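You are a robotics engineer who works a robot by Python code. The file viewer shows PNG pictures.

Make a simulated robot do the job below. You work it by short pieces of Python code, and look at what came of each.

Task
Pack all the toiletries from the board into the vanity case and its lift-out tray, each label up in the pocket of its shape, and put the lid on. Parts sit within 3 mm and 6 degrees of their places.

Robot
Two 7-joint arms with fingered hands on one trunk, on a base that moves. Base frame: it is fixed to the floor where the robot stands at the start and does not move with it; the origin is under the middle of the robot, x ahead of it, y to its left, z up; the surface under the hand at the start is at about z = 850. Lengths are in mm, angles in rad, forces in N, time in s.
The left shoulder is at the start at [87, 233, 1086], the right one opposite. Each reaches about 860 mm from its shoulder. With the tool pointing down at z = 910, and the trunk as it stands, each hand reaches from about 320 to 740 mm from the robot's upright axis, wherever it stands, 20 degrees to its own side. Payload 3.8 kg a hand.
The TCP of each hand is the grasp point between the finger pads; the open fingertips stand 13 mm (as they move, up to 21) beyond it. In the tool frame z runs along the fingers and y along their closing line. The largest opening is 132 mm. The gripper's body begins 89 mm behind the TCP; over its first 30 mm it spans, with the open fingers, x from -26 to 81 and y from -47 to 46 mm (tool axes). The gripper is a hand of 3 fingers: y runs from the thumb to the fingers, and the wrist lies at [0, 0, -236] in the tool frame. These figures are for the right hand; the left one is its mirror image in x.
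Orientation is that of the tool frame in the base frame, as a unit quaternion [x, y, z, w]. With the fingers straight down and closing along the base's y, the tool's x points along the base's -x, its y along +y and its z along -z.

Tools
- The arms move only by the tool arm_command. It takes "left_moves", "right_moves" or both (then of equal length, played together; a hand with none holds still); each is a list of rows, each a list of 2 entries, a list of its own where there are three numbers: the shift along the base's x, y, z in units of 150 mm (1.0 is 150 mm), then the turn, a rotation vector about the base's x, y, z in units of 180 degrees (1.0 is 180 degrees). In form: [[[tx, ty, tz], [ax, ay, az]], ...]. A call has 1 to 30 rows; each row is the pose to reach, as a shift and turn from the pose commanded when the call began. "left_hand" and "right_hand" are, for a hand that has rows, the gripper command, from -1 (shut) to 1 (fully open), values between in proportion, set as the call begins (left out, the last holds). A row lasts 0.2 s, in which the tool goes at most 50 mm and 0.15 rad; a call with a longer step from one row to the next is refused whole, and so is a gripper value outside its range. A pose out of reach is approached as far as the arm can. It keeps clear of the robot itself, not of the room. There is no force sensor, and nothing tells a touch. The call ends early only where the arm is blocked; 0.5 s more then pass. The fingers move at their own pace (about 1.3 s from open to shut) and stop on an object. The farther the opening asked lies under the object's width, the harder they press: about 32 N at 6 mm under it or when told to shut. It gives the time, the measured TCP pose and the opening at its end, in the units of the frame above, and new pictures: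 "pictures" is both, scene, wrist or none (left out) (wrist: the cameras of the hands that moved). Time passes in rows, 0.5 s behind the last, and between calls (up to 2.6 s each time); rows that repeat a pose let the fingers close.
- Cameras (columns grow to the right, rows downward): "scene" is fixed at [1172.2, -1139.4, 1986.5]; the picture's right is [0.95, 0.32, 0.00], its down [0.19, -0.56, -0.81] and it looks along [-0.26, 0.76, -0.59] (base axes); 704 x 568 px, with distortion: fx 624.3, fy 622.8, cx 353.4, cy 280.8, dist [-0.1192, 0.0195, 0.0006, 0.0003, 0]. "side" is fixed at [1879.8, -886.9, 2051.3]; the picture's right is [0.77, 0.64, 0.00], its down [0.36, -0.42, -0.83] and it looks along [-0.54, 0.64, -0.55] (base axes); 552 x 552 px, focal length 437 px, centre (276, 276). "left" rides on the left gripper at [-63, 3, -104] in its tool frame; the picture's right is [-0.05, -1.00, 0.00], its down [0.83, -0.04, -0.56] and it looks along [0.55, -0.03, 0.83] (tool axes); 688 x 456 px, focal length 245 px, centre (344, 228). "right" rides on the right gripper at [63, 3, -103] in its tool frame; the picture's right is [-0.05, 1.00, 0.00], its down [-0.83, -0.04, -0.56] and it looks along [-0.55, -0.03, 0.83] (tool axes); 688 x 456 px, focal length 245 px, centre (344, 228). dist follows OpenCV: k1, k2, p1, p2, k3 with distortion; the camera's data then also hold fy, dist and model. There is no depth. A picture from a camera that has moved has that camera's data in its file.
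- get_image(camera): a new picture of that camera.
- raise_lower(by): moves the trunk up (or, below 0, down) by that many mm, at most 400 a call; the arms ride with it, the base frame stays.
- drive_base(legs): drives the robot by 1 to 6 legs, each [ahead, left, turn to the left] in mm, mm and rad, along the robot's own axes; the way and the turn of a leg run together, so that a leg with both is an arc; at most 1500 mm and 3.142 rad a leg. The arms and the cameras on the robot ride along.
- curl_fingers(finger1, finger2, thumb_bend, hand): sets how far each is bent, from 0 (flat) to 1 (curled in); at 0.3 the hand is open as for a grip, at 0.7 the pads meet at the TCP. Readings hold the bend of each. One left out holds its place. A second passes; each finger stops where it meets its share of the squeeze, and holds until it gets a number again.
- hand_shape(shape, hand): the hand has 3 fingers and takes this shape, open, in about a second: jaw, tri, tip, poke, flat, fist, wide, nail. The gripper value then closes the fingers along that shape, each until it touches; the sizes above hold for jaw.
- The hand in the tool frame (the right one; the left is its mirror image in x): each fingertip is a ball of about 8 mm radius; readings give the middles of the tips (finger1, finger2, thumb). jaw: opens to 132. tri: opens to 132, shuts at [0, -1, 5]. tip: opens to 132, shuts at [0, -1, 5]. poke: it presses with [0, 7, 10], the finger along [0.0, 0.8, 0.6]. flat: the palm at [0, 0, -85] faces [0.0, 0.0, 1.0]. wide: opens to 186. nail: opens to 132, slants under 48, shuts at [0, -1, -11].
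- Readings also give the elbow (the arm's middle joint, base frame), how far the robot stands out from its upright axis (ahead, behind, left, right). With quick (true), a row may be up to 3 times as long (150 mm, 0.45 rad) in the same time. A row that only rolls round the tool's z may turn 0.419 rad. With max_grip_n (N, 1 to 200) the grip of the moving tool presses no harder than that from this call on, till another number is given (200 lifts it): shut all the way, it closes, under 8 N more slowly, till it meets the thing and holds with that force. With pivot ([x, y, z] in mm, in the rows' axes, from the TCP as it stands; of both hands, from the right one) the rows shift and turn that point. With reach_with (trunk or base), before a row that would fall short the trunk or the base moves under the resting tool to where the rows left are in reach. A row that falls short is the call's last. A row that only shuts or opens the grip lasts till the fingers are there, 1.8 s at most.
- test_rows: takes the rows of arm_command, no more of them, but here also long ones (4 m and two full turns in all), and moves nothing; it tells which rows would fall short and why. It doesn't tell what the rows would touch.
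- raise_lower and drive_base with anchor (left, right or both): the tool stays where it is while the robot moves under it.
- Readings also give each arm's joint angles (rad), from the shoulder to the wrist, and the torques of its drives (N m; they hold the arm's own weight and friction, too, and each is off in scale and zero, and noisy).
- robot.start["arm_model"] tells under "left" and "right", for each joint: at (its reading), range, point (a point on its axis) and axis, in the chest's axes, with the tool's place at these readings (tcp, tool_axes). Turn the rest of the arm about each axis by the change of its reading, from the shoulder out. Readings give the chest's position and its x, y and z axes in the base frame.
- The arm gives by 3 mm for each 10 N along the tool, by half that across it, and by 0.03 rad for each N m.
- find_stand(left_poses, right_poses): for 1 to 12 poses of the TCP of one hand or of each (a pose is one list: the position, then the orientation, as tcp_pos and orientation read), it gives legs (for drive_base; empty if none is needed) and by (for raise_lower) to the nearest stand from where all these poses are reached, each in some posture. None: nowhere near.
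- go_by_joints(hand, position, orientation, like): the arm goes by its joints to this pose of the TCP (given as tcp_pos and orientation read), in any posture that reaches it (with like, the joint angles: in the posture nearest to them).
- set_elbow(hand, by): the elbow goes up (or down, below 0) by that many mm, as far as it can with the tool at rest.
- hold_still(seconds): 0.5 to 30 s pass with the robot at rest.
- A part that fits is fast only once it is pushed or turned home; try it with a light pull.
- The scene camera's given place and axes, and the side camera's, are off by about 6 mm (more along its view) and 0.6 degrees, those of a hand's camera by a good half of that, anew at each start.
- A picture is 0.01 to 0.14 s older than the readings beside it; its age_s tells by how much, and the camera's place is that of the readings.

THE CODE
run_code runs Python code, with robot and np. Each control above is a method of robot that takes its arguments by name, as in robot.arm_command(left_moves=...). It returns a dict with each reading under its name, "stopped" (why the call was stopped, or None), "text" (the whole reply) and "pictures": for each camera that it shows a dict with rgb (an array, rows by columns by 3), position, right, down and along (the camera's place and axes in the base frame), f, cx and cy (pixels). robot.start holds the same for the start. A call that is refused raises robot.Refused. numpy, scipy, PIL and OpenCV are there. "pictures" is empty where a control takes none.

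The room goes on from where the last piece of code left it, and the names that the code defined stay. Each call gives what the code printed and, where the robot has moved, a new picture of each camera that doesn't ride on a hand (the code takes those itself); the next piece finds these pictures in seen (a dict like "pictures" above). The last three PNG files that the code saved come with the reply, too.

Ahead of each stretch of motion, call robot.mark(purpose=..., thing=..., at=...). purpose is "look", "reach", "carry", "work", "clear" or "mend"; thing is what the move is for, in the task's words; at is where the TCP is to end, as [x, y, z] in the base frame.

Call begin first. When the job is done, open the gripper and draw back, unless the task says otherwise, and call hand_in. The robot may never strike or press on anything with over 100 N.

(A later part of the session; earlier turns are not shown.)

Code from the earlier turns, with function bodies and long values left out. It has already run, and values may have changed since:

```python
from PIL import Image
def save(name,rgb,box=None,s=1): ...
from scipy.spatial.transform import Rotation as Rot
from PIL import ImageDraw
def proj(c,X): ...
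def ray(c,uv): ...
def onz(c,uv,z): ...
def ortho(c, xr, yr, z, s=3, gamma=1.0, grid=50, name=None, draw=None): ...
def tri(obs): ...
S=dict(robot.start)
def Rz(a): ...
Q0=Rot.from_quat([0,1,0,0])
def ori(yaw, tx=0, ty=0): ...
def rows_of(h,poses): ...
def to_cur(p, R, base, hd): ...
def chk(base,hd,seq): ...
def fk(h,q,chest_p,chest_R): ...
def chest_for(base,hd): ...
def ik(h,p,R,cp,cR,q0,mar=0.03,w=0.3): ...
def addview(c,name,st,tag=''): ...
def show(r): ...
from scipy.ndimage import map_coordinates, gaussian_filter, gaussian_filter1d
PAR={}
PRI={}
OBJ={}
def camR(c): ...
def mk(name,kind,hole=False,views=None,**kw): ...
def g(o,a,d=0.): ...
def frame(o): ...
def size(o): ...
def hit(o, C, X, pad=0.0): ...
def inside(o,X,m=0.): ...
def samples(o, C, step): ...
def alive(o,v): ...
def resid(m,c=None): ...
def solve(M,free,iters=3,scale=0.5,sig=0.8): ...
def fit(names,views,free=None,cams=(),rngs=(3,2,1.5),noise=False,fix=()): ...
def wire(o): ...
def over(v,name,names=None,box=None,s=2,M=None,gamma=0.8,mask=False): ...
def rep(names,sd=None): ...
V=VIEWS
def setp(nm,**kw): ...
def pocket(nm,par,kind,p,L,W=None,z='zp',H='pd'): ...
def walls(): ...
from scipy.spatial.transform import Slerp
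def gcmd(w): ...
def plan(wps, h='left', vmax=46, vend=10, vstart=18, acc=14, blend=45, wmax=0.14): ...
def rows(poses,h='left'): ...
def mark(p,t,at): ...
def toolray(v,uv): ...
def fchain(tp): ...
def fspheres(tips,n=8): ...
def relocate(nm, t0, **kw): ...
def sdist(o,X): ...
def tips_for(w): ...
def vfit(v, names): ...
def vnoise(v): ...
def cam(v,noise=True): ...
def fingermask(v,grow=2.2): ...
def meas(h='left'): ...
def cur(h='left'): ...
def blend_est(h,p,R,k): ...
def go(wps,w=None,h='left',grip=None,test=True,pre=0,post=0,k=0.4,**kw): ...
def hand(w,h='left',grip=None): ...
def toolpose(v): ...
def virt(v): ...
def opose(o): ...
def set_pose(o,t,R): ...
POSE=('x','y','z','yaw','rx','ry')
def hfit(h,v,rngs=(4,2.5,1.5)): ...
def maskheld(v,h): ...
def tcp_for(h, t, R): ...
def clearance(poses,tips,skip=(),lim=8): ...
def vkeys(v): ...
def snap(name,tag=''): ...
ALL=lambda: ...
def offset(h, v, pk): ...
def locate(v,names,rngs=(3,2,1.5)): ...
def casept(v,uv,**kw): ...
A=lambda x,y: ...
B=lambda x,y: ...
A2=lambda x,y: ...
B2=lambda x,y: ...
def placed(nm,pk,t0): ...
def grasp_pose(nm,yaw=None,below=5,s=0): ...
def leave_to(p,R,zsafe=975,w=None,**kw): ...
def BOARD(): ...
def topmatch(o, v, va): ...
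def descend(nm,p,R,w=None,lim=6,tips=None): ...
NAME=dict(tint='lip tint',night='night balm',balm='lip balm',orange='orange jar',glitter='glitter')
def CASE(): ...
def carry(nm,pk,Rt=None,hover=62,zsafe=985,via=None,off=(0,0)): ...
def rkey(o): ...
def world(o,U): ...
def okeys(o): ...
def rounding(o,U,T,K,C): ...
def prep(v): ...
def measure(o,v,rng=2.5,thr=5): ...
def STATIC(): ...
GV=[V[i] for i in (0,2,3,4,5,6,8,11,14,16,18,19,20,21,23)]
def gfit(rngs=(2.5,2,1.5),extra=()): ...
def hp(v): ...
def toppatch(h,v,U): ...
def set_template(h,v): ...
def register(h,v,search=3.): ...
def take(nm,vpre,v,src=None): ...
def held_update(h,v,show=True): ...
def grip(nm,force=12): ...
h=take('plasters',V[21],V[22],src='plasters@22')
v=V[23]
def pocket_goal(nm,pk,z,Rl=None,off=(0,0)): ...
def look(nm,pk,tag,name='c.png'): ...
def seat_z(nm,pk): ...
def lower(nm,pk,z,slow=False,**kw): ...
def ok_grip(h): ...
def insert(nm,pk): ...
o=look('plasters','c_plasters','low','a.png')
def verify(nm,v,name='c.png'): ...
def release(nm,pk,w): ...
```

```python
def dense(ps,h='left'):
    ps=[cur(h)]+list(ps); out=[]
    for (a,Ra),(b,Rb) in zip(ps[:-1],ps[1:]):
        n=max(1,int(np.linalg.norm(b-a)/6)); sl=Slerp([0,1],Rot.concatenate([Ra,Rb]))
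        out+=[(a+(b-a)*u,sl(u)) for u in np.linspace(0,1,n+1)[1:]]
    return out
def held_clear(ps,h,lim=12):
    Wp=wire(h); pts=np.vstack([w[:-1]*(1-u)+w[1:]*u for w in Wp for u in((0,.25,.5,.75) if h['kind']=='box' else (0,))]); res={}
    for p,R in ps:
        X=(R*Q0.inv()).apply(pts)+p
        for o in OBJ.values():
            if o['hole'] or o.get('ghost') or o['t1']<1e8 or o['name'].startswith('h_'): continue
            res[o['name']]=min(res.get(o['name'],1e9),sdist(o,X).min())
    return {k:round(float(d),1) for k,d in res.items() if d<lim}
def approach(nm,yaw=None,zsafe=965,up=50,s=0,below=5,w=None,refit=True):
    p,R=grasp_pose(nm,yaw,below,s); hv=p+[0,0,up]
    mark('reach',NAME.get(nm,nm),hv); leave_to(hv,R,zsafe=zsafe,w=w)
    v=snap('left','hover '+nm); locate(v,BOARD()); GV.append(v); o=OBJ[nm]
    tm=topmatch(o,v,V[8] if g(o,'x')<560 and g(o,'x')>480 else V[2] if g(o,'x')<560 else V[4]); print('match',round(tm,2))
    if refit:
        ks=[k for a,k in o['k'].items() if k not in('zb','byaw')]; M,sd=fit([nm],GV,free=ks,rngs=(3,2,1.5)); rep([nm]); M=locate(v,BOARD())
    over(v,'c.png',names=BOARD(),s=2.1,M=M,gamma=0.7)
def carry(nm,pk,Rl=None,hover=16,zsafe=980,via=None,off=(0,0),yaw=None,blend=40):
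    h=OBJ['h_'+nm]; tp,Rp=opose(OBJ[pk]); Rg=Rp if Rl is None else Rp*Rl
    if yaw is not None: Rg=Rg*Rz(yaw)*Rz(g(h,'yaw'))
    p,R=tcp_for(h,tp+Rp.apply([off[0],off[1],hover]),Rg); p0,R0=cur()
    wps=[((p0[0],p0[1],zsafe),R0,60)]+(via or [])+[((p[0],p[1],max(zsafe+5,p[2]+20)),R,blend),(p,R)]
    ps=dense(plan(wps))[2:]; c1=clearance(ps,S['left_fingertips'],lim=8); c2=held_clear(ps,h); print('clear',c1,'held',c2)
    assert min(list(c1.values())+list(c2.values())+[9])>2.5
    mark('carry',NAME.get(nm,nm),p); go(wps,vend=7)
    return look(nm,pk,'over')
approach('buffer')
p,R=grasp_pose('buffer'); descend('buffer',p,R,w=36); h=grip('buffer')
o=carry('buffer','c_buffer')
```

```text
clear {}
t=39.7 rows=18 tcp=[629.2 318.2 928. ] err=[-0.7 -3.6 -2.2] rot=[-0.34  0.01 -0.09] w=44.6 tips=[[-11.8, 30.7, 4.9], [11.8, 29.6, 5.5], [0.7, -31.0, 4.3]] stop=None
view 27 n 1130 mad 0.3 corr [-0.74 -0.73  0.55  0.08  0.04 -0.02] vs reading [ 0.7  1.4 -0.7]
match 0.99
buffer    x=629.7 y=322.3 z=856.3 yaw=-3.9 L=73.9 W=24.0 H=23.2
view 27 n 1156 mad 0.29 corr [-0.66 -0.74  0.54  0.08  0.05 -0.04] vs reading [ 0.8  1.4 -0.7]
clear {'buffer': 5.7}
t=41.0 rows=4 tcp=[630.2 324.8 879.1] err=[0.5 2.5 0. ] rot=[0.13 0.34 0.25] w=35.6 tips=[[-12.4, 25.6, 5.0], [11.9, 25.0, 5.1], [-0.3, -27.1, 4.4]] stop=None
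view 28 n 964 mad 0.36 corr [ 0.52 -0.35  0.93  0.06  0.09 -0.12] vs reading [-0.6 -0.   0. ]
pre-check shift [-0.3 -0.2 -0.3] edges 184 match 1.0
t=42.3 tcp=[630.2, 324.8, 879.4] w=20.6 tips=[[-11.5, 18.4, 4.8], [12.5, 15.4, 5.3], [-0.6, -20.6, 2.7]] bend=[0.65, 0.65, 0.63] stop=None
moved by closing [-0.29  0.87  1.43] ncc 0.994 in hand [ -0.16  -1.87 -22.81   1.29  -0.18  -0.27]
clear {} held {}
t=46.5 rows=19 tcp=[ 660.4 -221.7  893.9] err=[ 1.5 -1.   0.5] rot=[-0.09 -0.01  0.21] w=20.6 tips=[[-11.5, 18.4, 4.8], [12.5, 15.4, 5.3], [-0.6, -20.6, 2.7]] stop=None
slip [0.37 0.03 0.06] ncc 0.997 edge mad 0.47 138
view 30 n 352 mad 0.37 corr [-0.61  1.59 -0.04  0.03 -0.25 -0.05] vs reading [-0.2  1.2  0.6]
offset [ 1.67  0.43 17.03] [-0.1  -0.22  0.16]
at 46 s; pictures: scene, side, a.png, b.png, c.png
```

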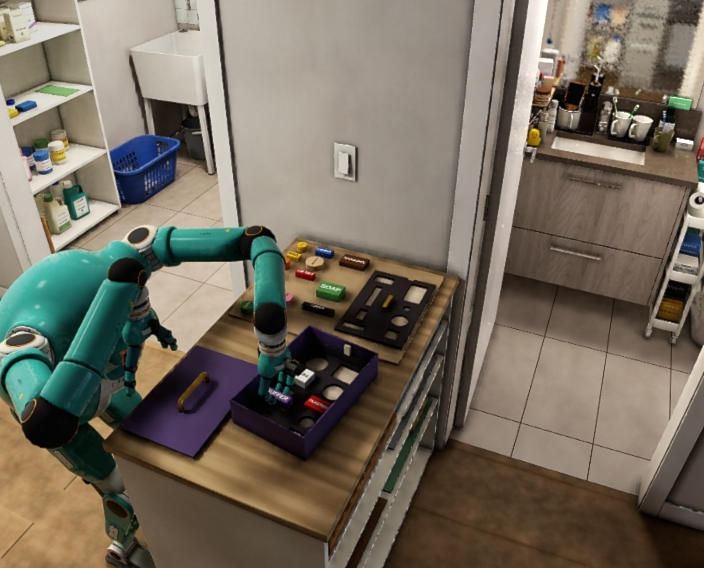

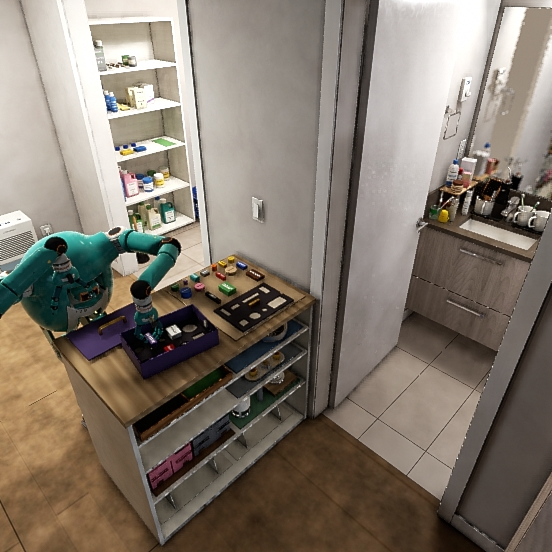

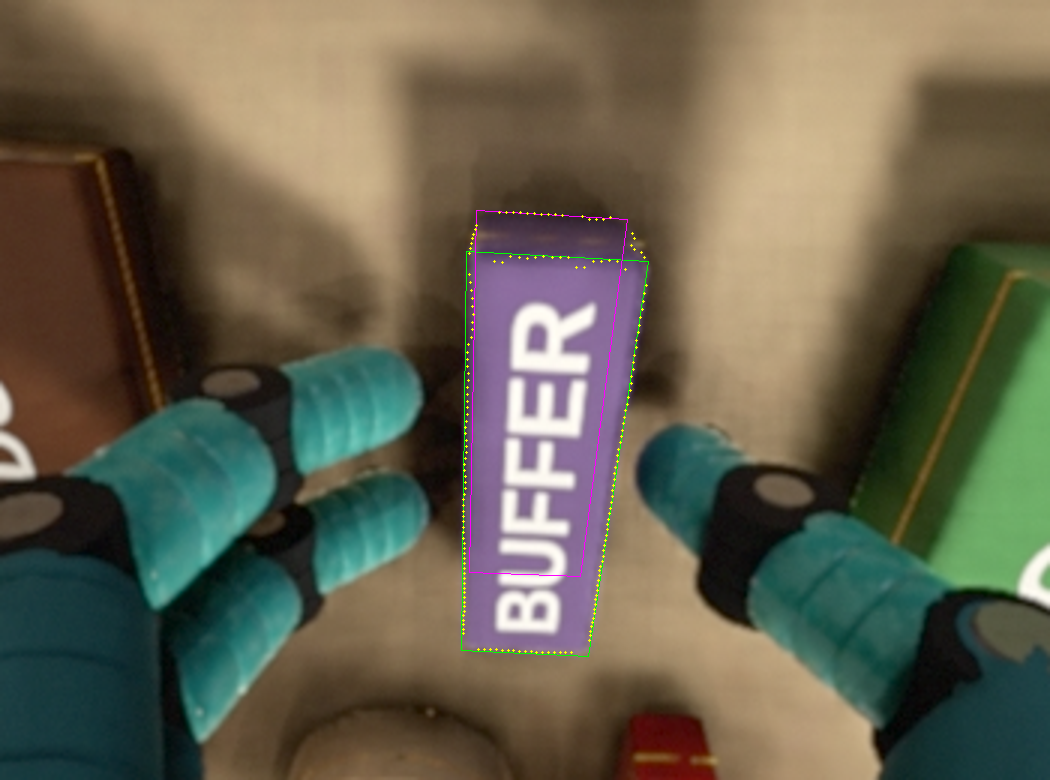

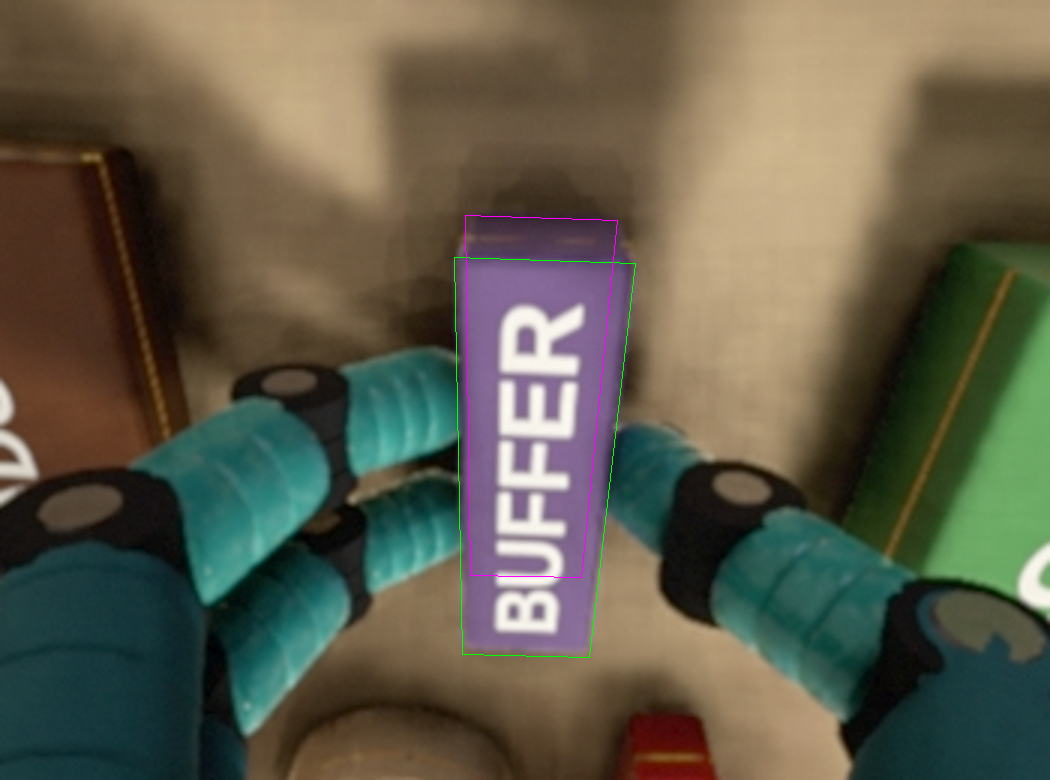

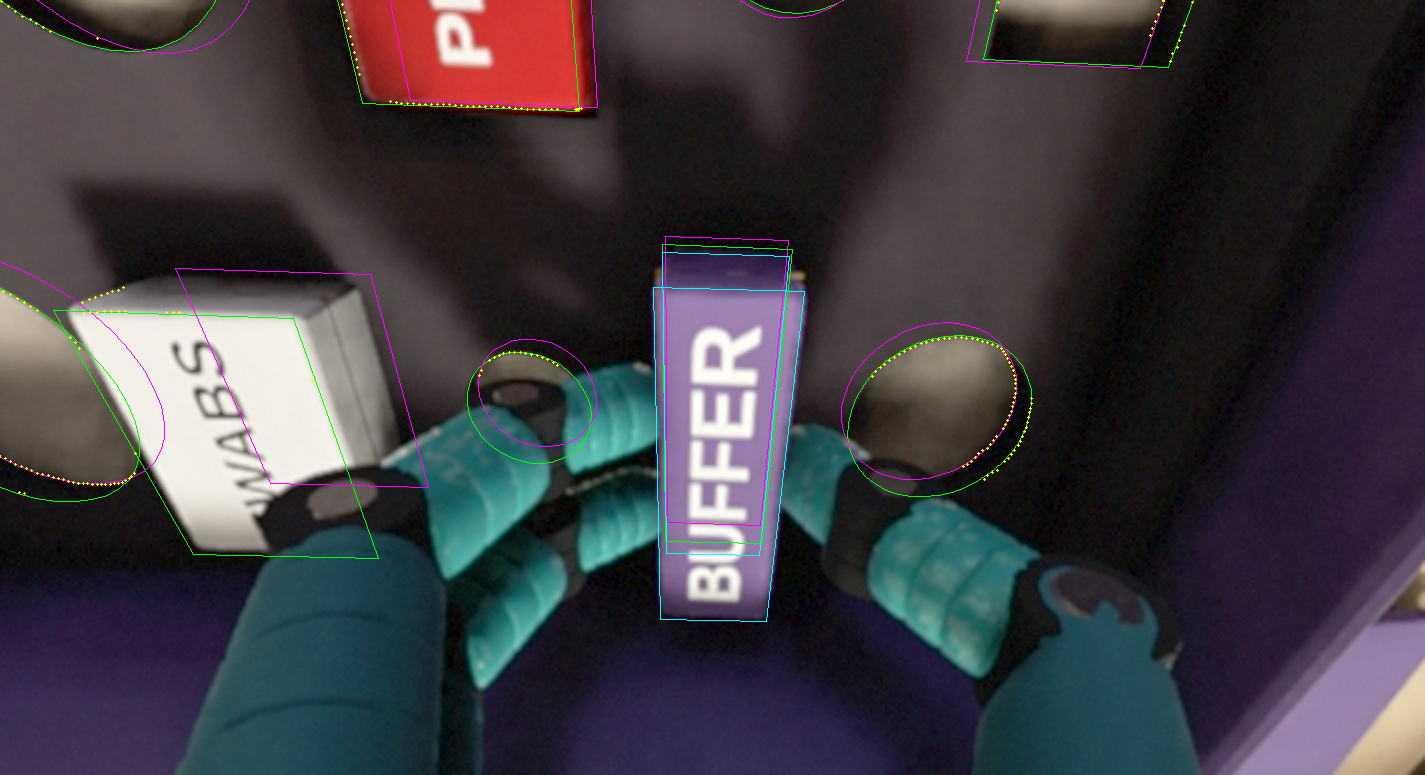

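```python
CV=[V[i] for i in(16,18,19,23,24,25,26,30)]
def refit_placed(n=14):
    ps=[k for k in OBJ if k.startswith('p_') and '@' not in k]; names=[k for k in OBJ if k.startswith(('c_','t_'))]+ps; vs=CV[-n:]; fr=[]
    for k in ps:
        o=OBJ[k]; pk=OBJ[('c_' if 'c_'+k[2:] in OBJ else 't_')+k[2:]]
        for a,s in(('x',0.8),('y',0.8),('yaw',1.5)):
            if a in o['k']: fr.append(o['k'][a]); PRI[o['k'][a]]=(g(pk,a),s)
    M,sd=fit(names,vs,free=fr,noise=True,rngs=(3,1.8))
def look(nm,pk,tag,name='c.png'):
    h=OBJ['h_'+nm]; v=snap('left',tag+' '+nm); held_update(h,v); CV.append(v); M=locate(v,CASE())
    if tag=='over': refit_placed(8); M=locate(v,CASE())
    o=offset(h,v,pk); print('offset',*o)
    im=over(v,None,names=CASE(),box=(60,30,630,340),s=2.5,gamma=0.6,M=M); d=ImageDraw.Draw(im)
    for Wp in wire(h): d.line([tuple(p) for p in (proj(cam(virt(v)),Wp)-[60,30])*2.5],fill=(0,255,255))
    im.save(name)
    return o
def release(nm,pk,w):
    mark('clear',NAME.get(nm,nm),cur()[0])
    if w: hand(w)
    placed(nm,pk,len(V)); v=snap('left','rel '+nm); CV.append(v); locate(v,[k for k in CASE() if k!='p_'+nm]); return verify(nm,v)
def insert(nm,pk):
    h=OBJ['h_'+nm]; z=seat_z(nm,pk); p,R=pocket_goal(nm,pk,z); p1,_=pocket_goal(nm,pk,g(OBJ[pk],'H')+1.5)
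    print('seat z',round(z,1),'clear',clearance([(p,R)],S['left_fingertips'],lim=6))
    mark('carry',NAME.get(nm,nm),p)
    go(([(p1,R,1)] if cur()[0][2]>p1[2]+0.5 else [])+[(p,R)],vmax=5,vend=4,vstart=6)
    o=look(nm,pk,'in','b.png'); return ok_grip(h) and o[0][2]<max(z+1.5,g(OBJ[pk],'H')-2.5)
def settle(nm,pk,o):
    h=OBJ['h_'+nm]; assert ok_grip(h)
    if np.abs(o[0][:2]).max()>0.9 or abs(o[1][2])>1.0 and h['kind']=='box':
        lower(nm,pk,g(OBJ[pk],'H')+3,slow=True); o=look(nm,pk,'low','a.png'); assert ok_grip(h) and np.abs(o[0][:2]).max()<1.8
    assert insert(nm,pk),'not in'
refit_placed(); rep(['p_swabs','p_plasters']); locate(V[30],CASE()); o=offset(h,V[30],'c_buffer'); print(o)
settle('buffer','c_buffer',o); release('buffer','c_buffer',33)
```

```text
p_swabs   x=-45.9 y=35.6 z=4.9 L=56.3 H=30.0 W=42.4 yaw=-0.4
p_plasters x=47.6 y=-19.2 z=4.9 L=65.7 H=19.4 W=35.6 yaw=-0.2
view 30 n 419 mad 0.25 corr [-0.32  1.3  -0.04  0.1  -0.21  0.02] vs reading [0.1 0.9 0.6]
(array([ 2.  ,  0.24, 17.02]), array([-0.05, -0.17,  0.22]))
clear {}
t=47.1 rows=2 tcp=[ 659.1 -222.   886.7] err=[ 0.6 -1.3 -2.1] rot=[-0.09 -0.01 -0.2 ] w=20.6 tips=[[-11.5, 18.4, 4.8], [12.5, 15.4, 5.3], [-0.6, -20.6, 2.7]] stop=None
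slip [-0.   -0.   -0.01] ncc 0.986 edge mad 0.61 121
view 31 n 349 mad 0.24 corr [-0.59  0.97  0.88  0.09 -0.16 -0.12] vs reading [-0.7  1.4  1.5]
offset [-0.05  0.05 10.71] [ 0.01 -0.23 -0.28]
seat z 0.7 clear {}
t=48.0 rows=3 tcp=[ 657.7 -221.   879.5] err=[-0.9 -0.3  1.4] rot=[-0.11 -0.12 -0.21] w=21.0 tips=[[-11.5, 18.4, 4.8], [12.5, 15.4, 5.3], [-0.6, -20.6, 2.7]] stop=None
slip [ 0.01 -0.09  0.17] ncc 0.977 edge mad 0.55 118
view 32 n 284 mad 0.3 corr [ 0.11 -0.46  0.09  0.08 -0.05 -0.09] vs reading [ 0.2  0.  -0.3]
offset [-0.45 -0.5   1.72] [ 0.05 -0.22 -0.12]
t=49.3 tcp=[657.2, -222.3, 878.7] w=37.9 tips=[[-12.0, 24.6, 5.2], [12.3, 26.5, 5.3], [0.3, -29.2, 4.2]] bend=[0.6, 0.59, 0.58] stop=None
view 33 n 303 mad 0.3 corr [ 0.15 -0.24 -0.92  0.09 -0.09 -0.  ] vs reading [ 0.6 -0.2  0.6]
seated? buffer top off [ 1.  -1.2  0.8] yaw/tilt [-0.   1.2  0.2] edges 165
at 49 s; pictures: scene, side, a.png, b.png, c.png
```

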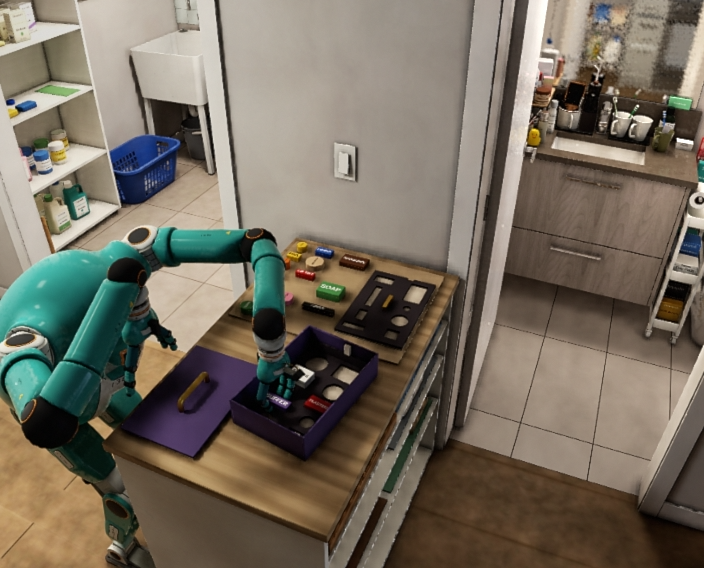

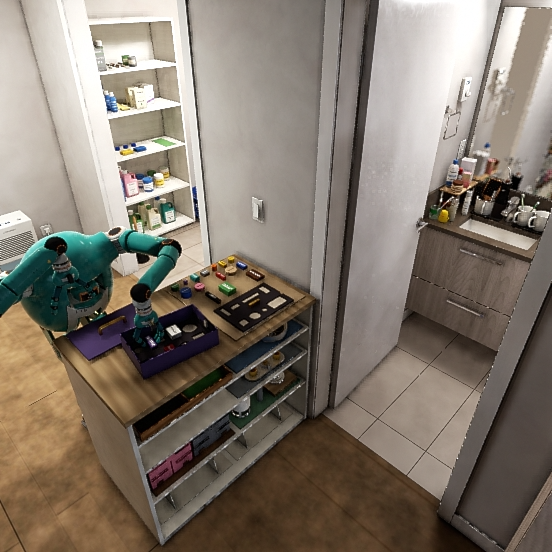

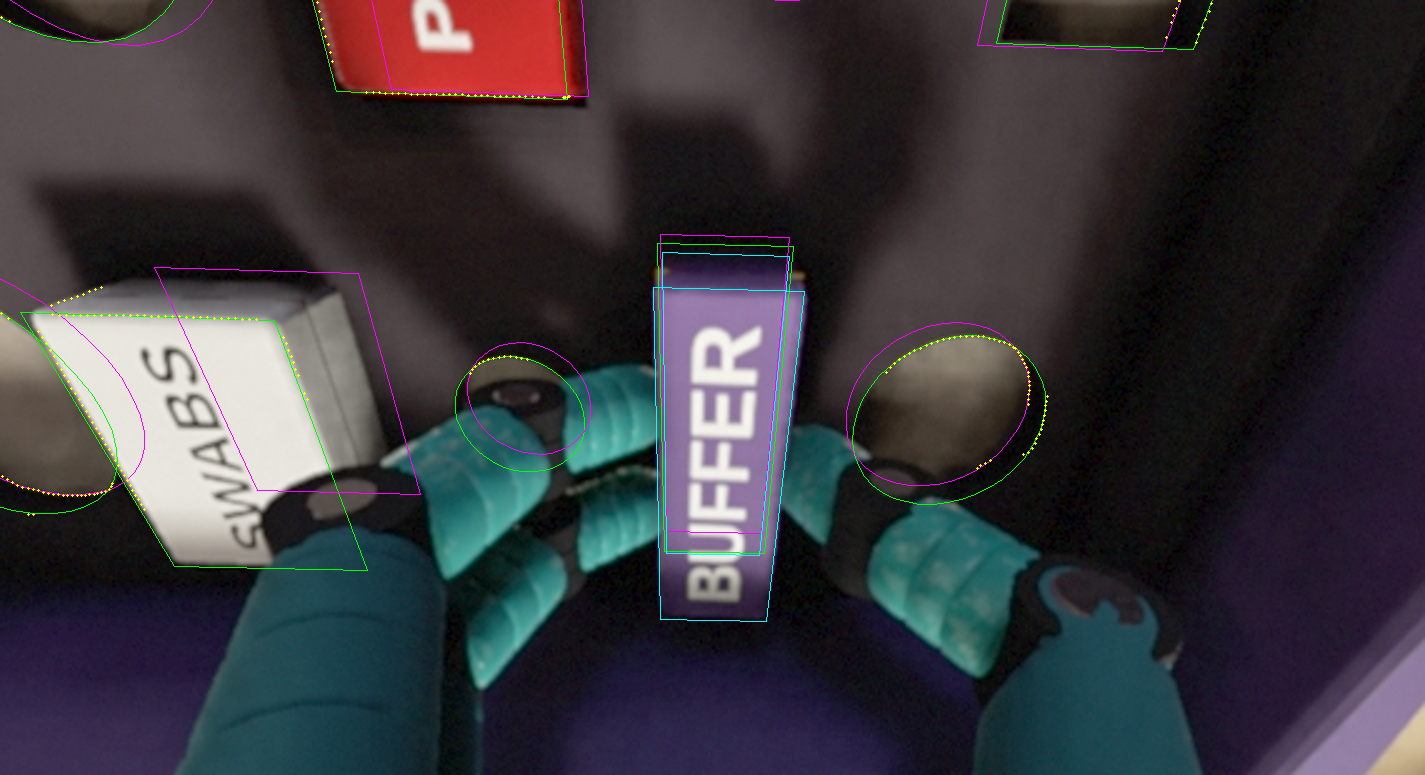

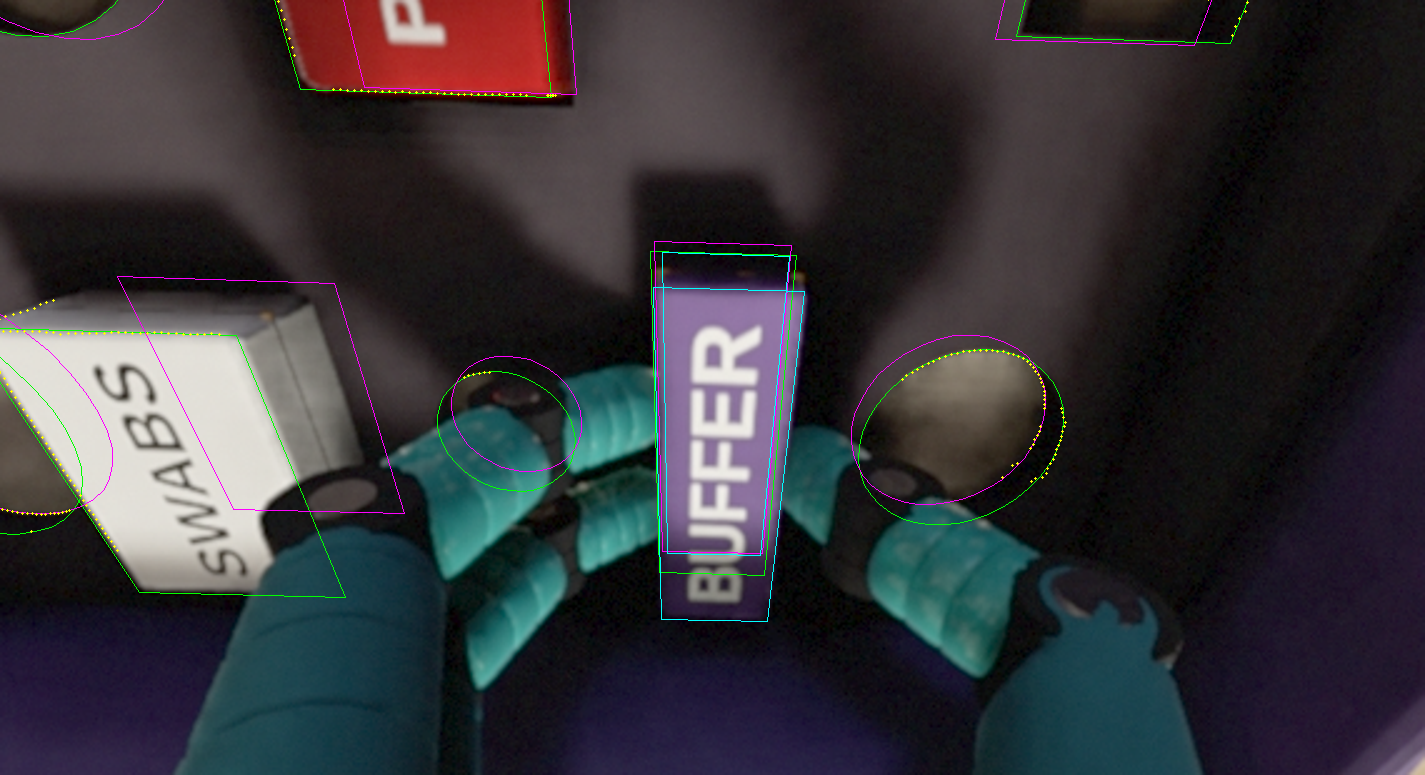

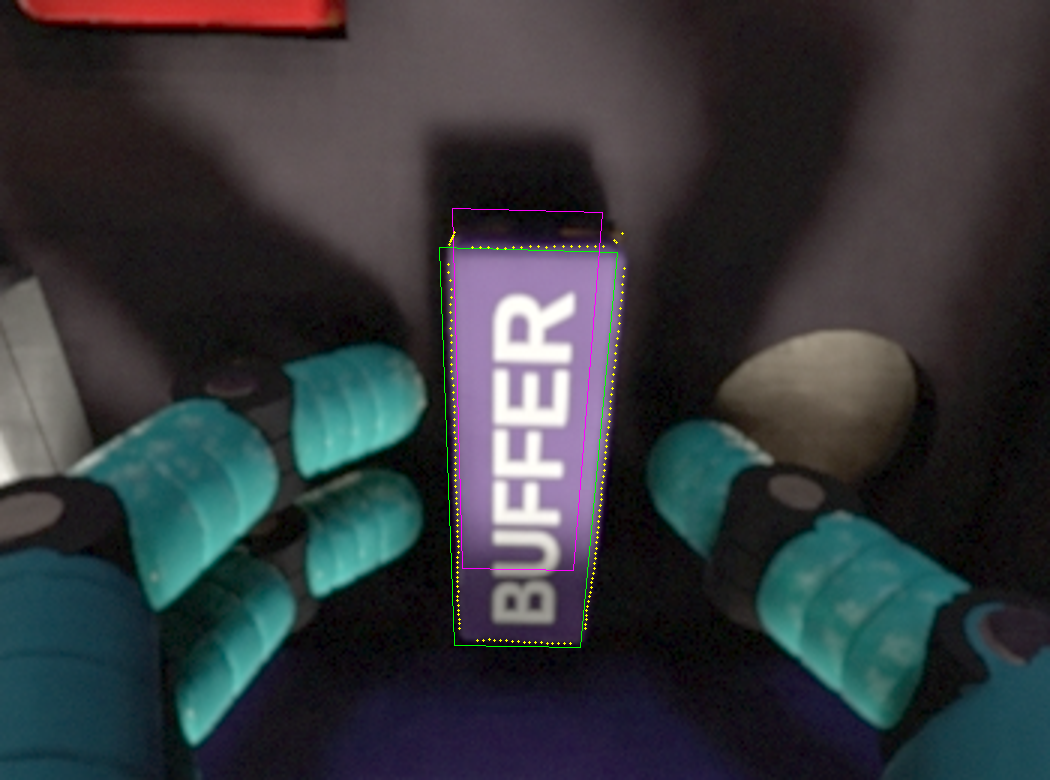

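```python
def b_of(y): return float(0.3+(74.5-y)/165.)
def curl(fy=None,ty=None,f2=None):
    a=dict(hand='left')
    if fy is not None: a.update(finger1=b_of(fy),finger2=b_of(fy if f2 is None else f2))
    if ty is not None: a['thumb_bend']=b_of(ty)
    r=robot.curl_fingers(**a); S.update(r)
    print(f"t={S['t']} tcp={S['left_tcp_pos']} w={S['left_grip_width']} tips={S['left_fingertips']} bend={S['left_bend']} stop={r['stopped']}")
def hinge_goal(nm,pk,th,delta,z,dx=0):
    h=OBJ['h_'+nm]; tp,Rp=opose(OBJ[pk]); Rl=Rot.from_euler('x',th,degrees=True)
    e=np.array([dx,-g(OBJ[pk],'W')/2+delta,z]); c=e+Rl.apply([0,g(h,'W')/2,0])
    return tcp_for(h,tp+Rp.apply(c),Rp*Rl)
# dry run of the clearances
o=OBJ['soap']; t=mk('h_soap','box',x=-3,y=15,z=-(g(o,'H')-4+4.6),yaw=0,rx=0,ry=0,L=o['k']['L'],W=o['k']['W'],H=o['k']['H']); t['t0']=t['t1']=15000
for th in(15,17,19):
    pg=hinge_goal('soap','c_soap',th,2,2)
    print(th,clearance([pg],[[-12,47,5],[12,47,5],[0,-17,4]],lim=10),clearance([pg],[[-12,52,5],[12,52,5],[0,-23,4]],lim=10))
del OBJ['h_soap']
p,R=grasp_pose('soap',below=4,s=-15); p=p+R.apply([-3,0,0]); hv=p+[0,0,45]
mark('reach','soap',hv); leave_to(hv,R,zsafe=965)
curl(53,23)
v=snap('left','hover soap'); M=locate(v,BOARD()); GV.append(v)
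M,sd=fit(['soap'],GV,free=[o['k'][a] for a in 'xyLWH']); rep(['soap']); M=locate(v,BOARD())
over(v,'c.png',names=BOARD(),s=2.1,M=M,gamma=0.7,mask=True)
```

```text
15 {'w2': 7.2, 'wl0': 4.0, 'wkey': 4.2} {'w2': 4.0, 'wl0': -0.2, 'wkey': 2.3}
17 {'w2': 9.1, 'wl0': 5.7, 'wkey': 5.6} {'w2': 6.0, 'wl0': 1.9, 'wkey': 3.5}
19 {'wl0': 7.5, 'wkey': 7.2} {'w2': 8.1, 'wl0': 4.1, 'wkey': 4.9}
clear {}
t=52.7 rows=15 tcp=[626.5 221.  927.9] err=[ 1.2  2.3 -1.7] rot=[-0.1   0.46  0.25] w=34.3 tips=[[-12.0, 24.6, 5.2], [12.3, 24.8, 5.1], [-0.2, -26.3, 4.8]] stop=None
t=54.0 tcp=[626.4, 220.8, 928.0] w=61.7 tips=[[-11.8, 52.0, 4.9], [12.2, 51.9, 4.8], [-0.3, -23.5, 4.2]] bend=[0.43, 0.44, 0.61] stop=None
view 34 n 1006 mad 0.27 corr [-0.59 -0.05 -0.47 -0.03  0.    0.06] vs reading [-0.9  0.1 -0.2]
soap      x=623.3 y=233.9 z=856.3 yaw=-3.9 L=74.1 W=49.8 H=27.6
view 34 n 1007 mad 0.27 corr [-0.58 -0.05 -0.48 -0.03  0.01  0.06] vs reading [-0.9  0.1 -0.3]
at 54 s; pictures: scene, side, c.png
```

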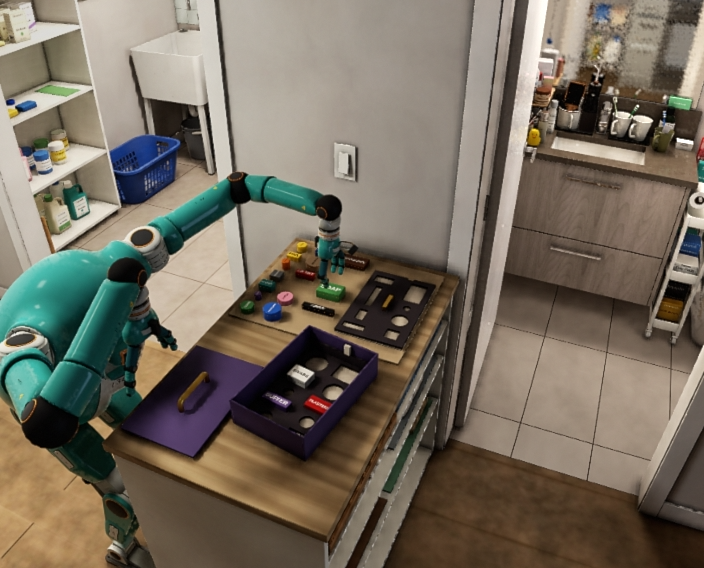

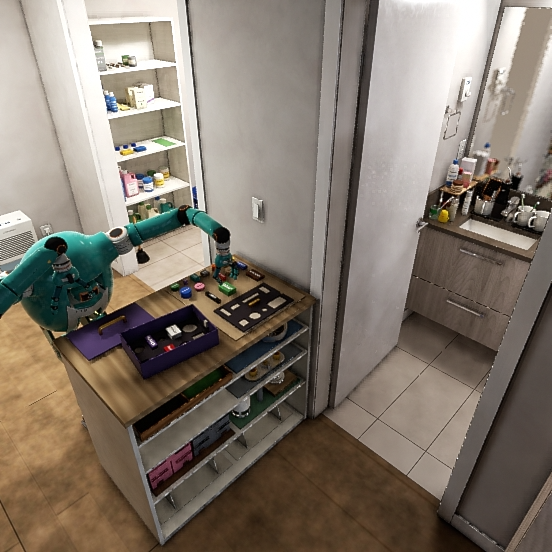

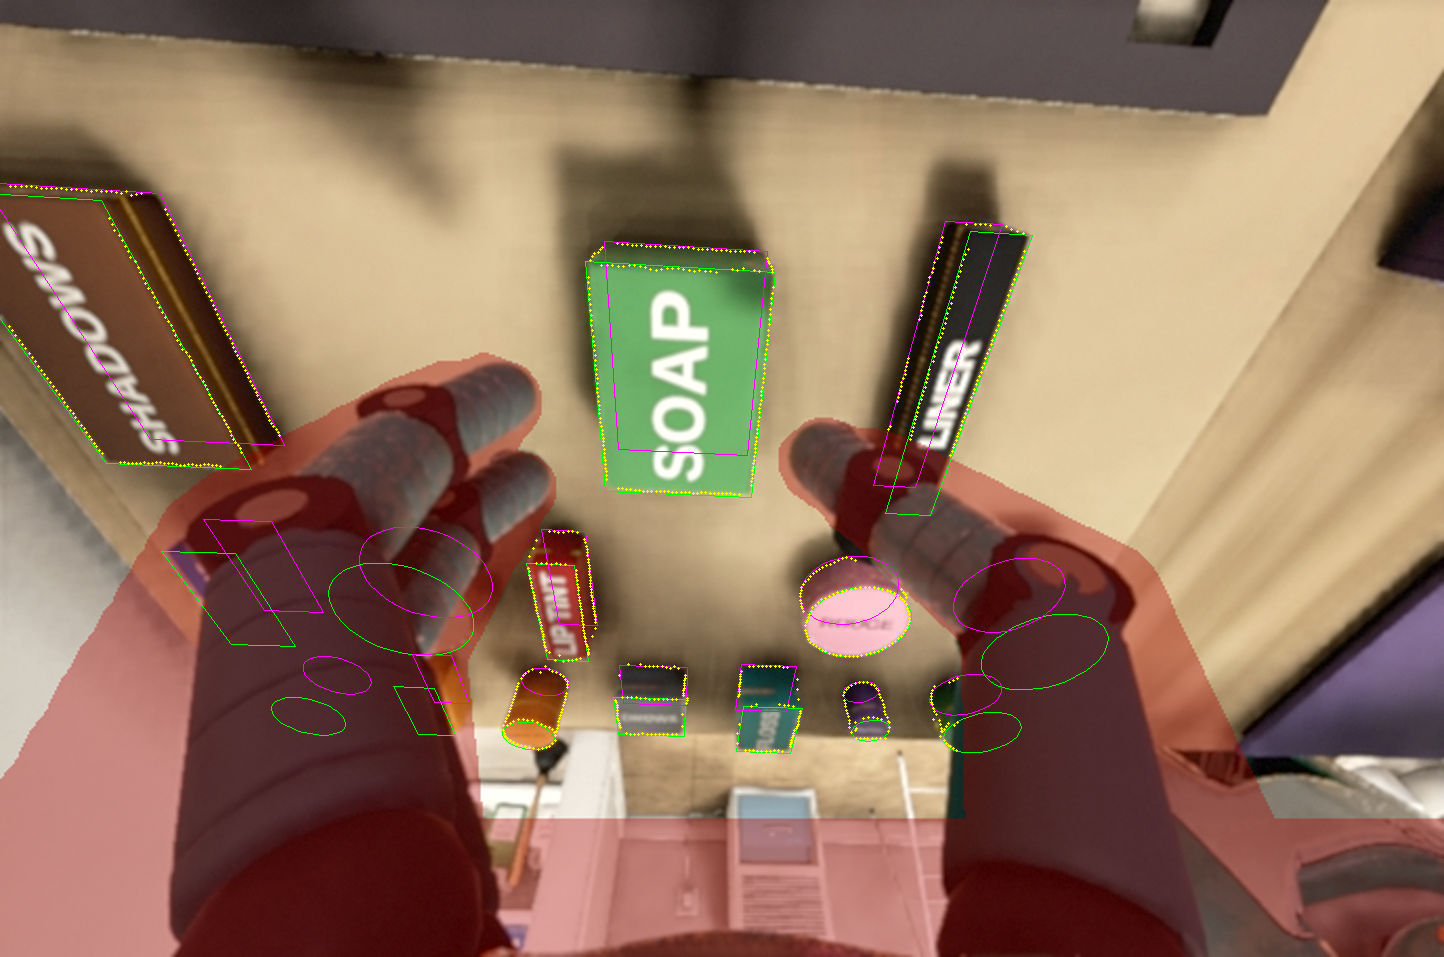

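```python
p,R=grasp_pose('soap',below=4.2,s=-14.2); p=p+R.apply([-3,0,0])
descend('soap',p,R)
def grip_curl(nm,fy,ty):
    vpre=V[-1]; mark('reach',NAME.get(nm,nm),cur()[0]); curl(fy,ty)
    v=snap('left','grip '+nm); h=take(nm,vpre,v); over(virt(v),'b.png',names=[h['name']],box=(170,60,520,320),s=3,gamma=0.7)
    return h
h=grip_curl('soap',37,8.5)
```

```text
clear {'soap': 4.8}
t=55.1 rows=4 tcp=[624.5 220.3 885.3] err=[-0.8  0.8  1. ] rot=[ 0.11 -0.    0.14] w=62.1 tips=[[-11.8, 52.0, 4.9], [12.2, 51.9, 4.8], [-0.3, -23.5, 4.2]] stop=None
view 35 n 675 mad 0.26 corr [-0.07  0.29 -0.07  0.21 -0.02 -0.06] vs reading [ 0.1 -0.1 -0.4]
pre-check shift [ 0.6 -0.4 -0. ] edges 238 match 1.02
t=56.5 tcp=[625.2, 219.9, 884.5] w=47.9 tips=[[-13.1, 44.0, 5.3], [11.7, 43.9, 4.5], [-0.1, -18.1, 6.0]] bend=[0.48, 0.48, 0.67] stop=None
moved by closing [ 0.09 -1.16  0.21] ncc 0.997 in hand [ -1.52  11.97 -28.67   0.1   -0.25  -0.08]
at 57 s; pictures: scene, side, a.png, b.png
```

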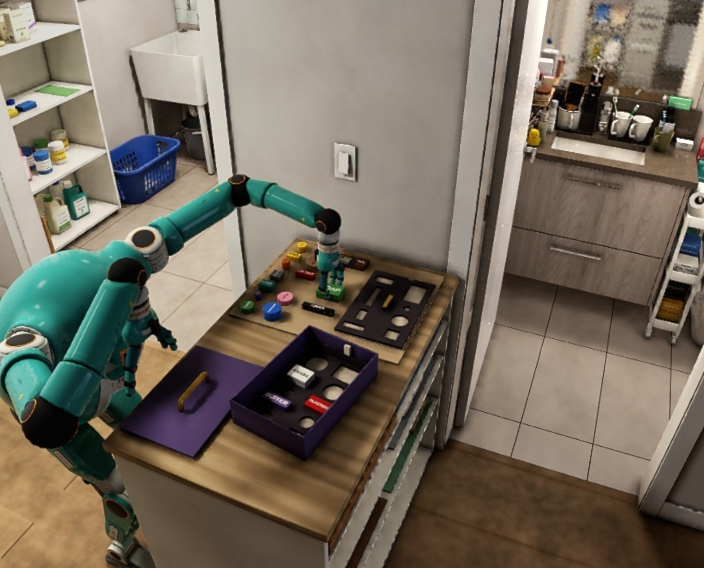

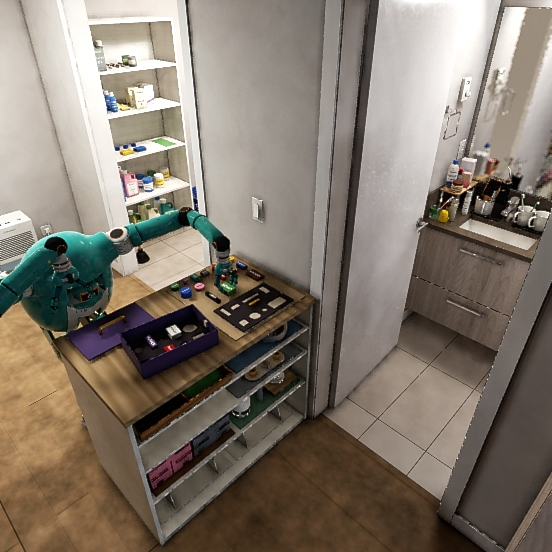

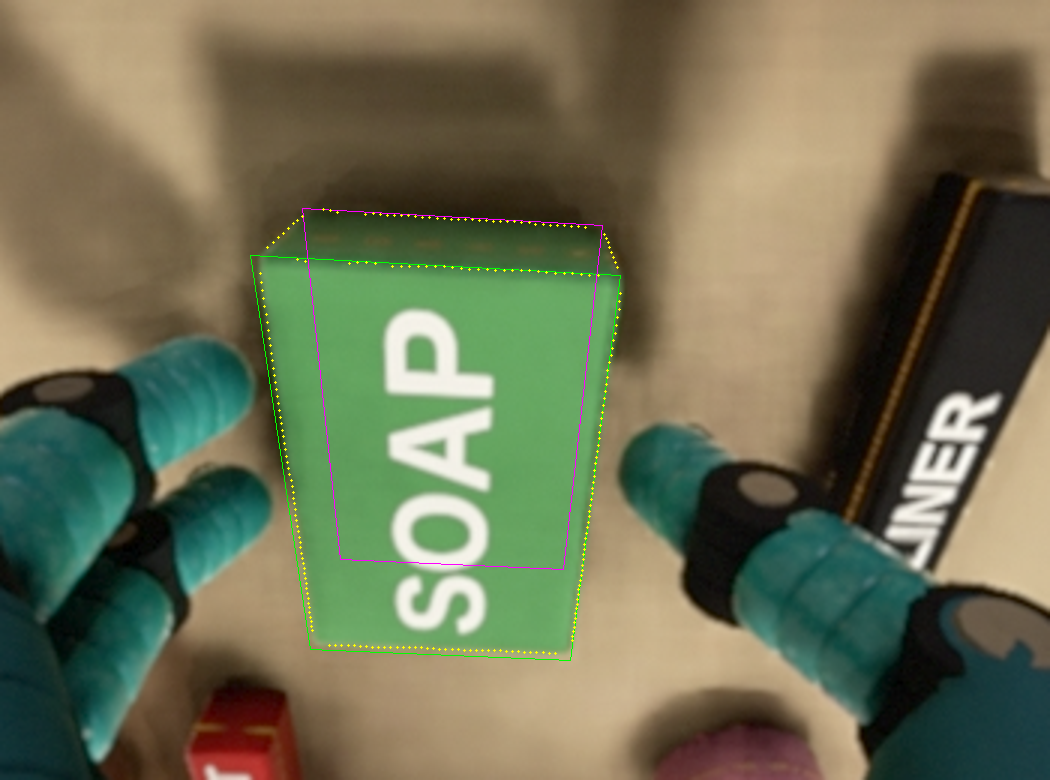

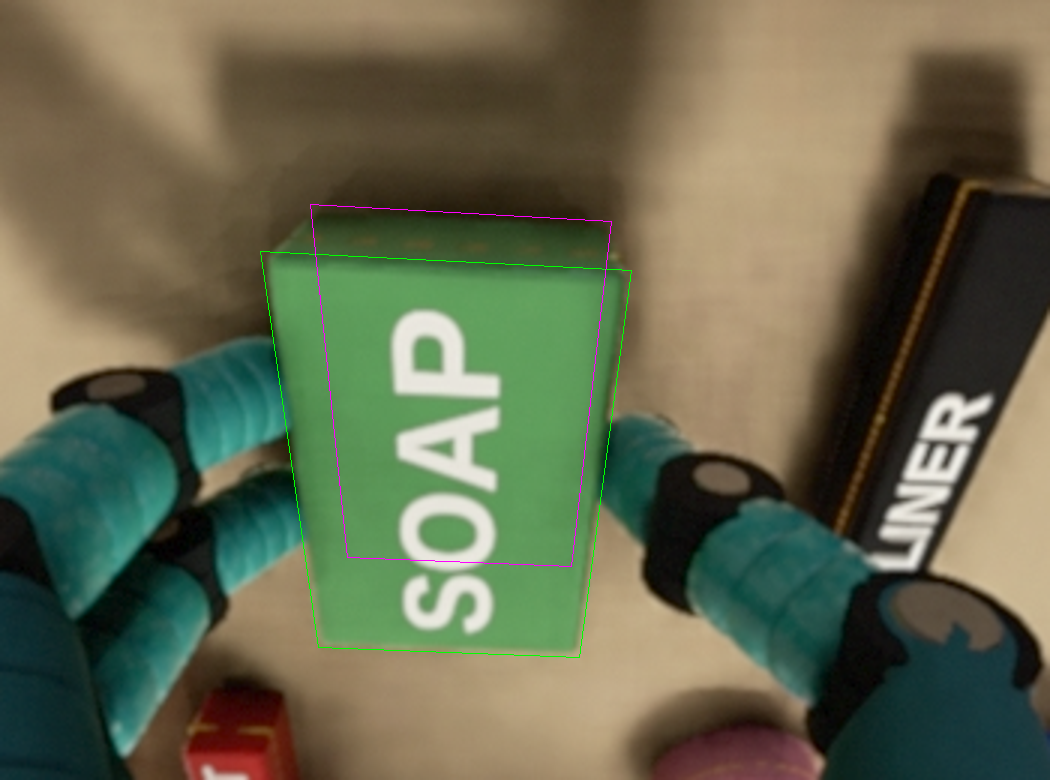

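```python
def carry_to(nm,pk,p,R,zsafe=980,via=None,blend=40,minc=2.5):
    h=OBJ['h_'+nm]; p0,R0=cur()
    wps=[((p0[0],p0[1],zsafe),R0,60)]+(via or [])+[((p[0],p[1],max(zsafe+5,p[2]+20)),R,blend),(p,R)]
    ps=dense(plan(wps))[2:]; c1=clearance(ps,S['left_fingertips'],lim=10); c2=held_clear(ps,h); print('clear',c1,'held',c2)
    assert min(list(c1.values())+list(c2.values())+[9])>minc
    mark('carry',NAME.get(nm,nm),p); go(wps,vend=7)
    return look(nm,pk,'over')
def hinge_off(nm,pk,v):
    h=OBJ['h_'+nm]; pt,Rt=toolpose(v); Hh=Rt*Q0.inv(); tp,Rp=opose(OBJ[pk])
    E=Rp.inv().apply(Hh.apply(world(h,[[-1,-1,0],[1,-1,0.],[0,1,0]]))+pt-tp); E[:,1]+=g(OBJ[pk],'W')/2; return E.round(1)
p,R=hinge_goal('soap','c_soap',17,0,24)
o=carry_to('soap','c_soap',p,R,zsafe=985); print(hinge_off('soap','c_soap',V[-1]))
over(V[-1],'a.png',names=['w2','wl0','wkey','w0'],s=2.1,gamma=0.6)
sc=snap('scene'); sd_=snap('side'); I=Image.new('RGB',(1500,800)); I.paste(over(sc,None,names=[],box=(290,290,384,390),s=8,gamma=0.6),(0,0)); I.paste(over(sd_,None,names=[],box=(160,275,228,348),s=11,gamma=0.6),(752,0)); I.save('b.png')
```

```text
clear {'wkey': 8.5} held {}
t=59.8 rows=15 tcp=[783.8 -97.1 908.9] err=[-0.6 -2.5 -0.8] rot=[ 0.06 -0.3   0.09] w=47.9 tips=[[-13.1, 44.0, 5.3], [11.4, 43.7, 6.4], [-0.1, -18.1, 6.0]] stop=None
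slip [ 0.42  0.09 -0.04] ncc 0.98 edge mad 0.36 128
view 37 n 461 mad 0.27 corr [-0.33  0.05 -0.24 -0.02  0.11  0.03] vs reading [-0.4  0.4 -1.7]
view 37 n 439 mad 0.28 corr [-0.32  0.01 -0.31  0.02  0.12 -0.03] vs reading [-0.4  0.4 -1.8]
offset [-0.08 -4.56 28.66] [17.03  0.02  0.03]
[[-37.1  -2.2  21.4]
 [ 37.   -2.2  21.4]
 [ -0.1  45.4  35.9]]
at 60 s; pictures: scene, side, c.png, a.png, b.png
```

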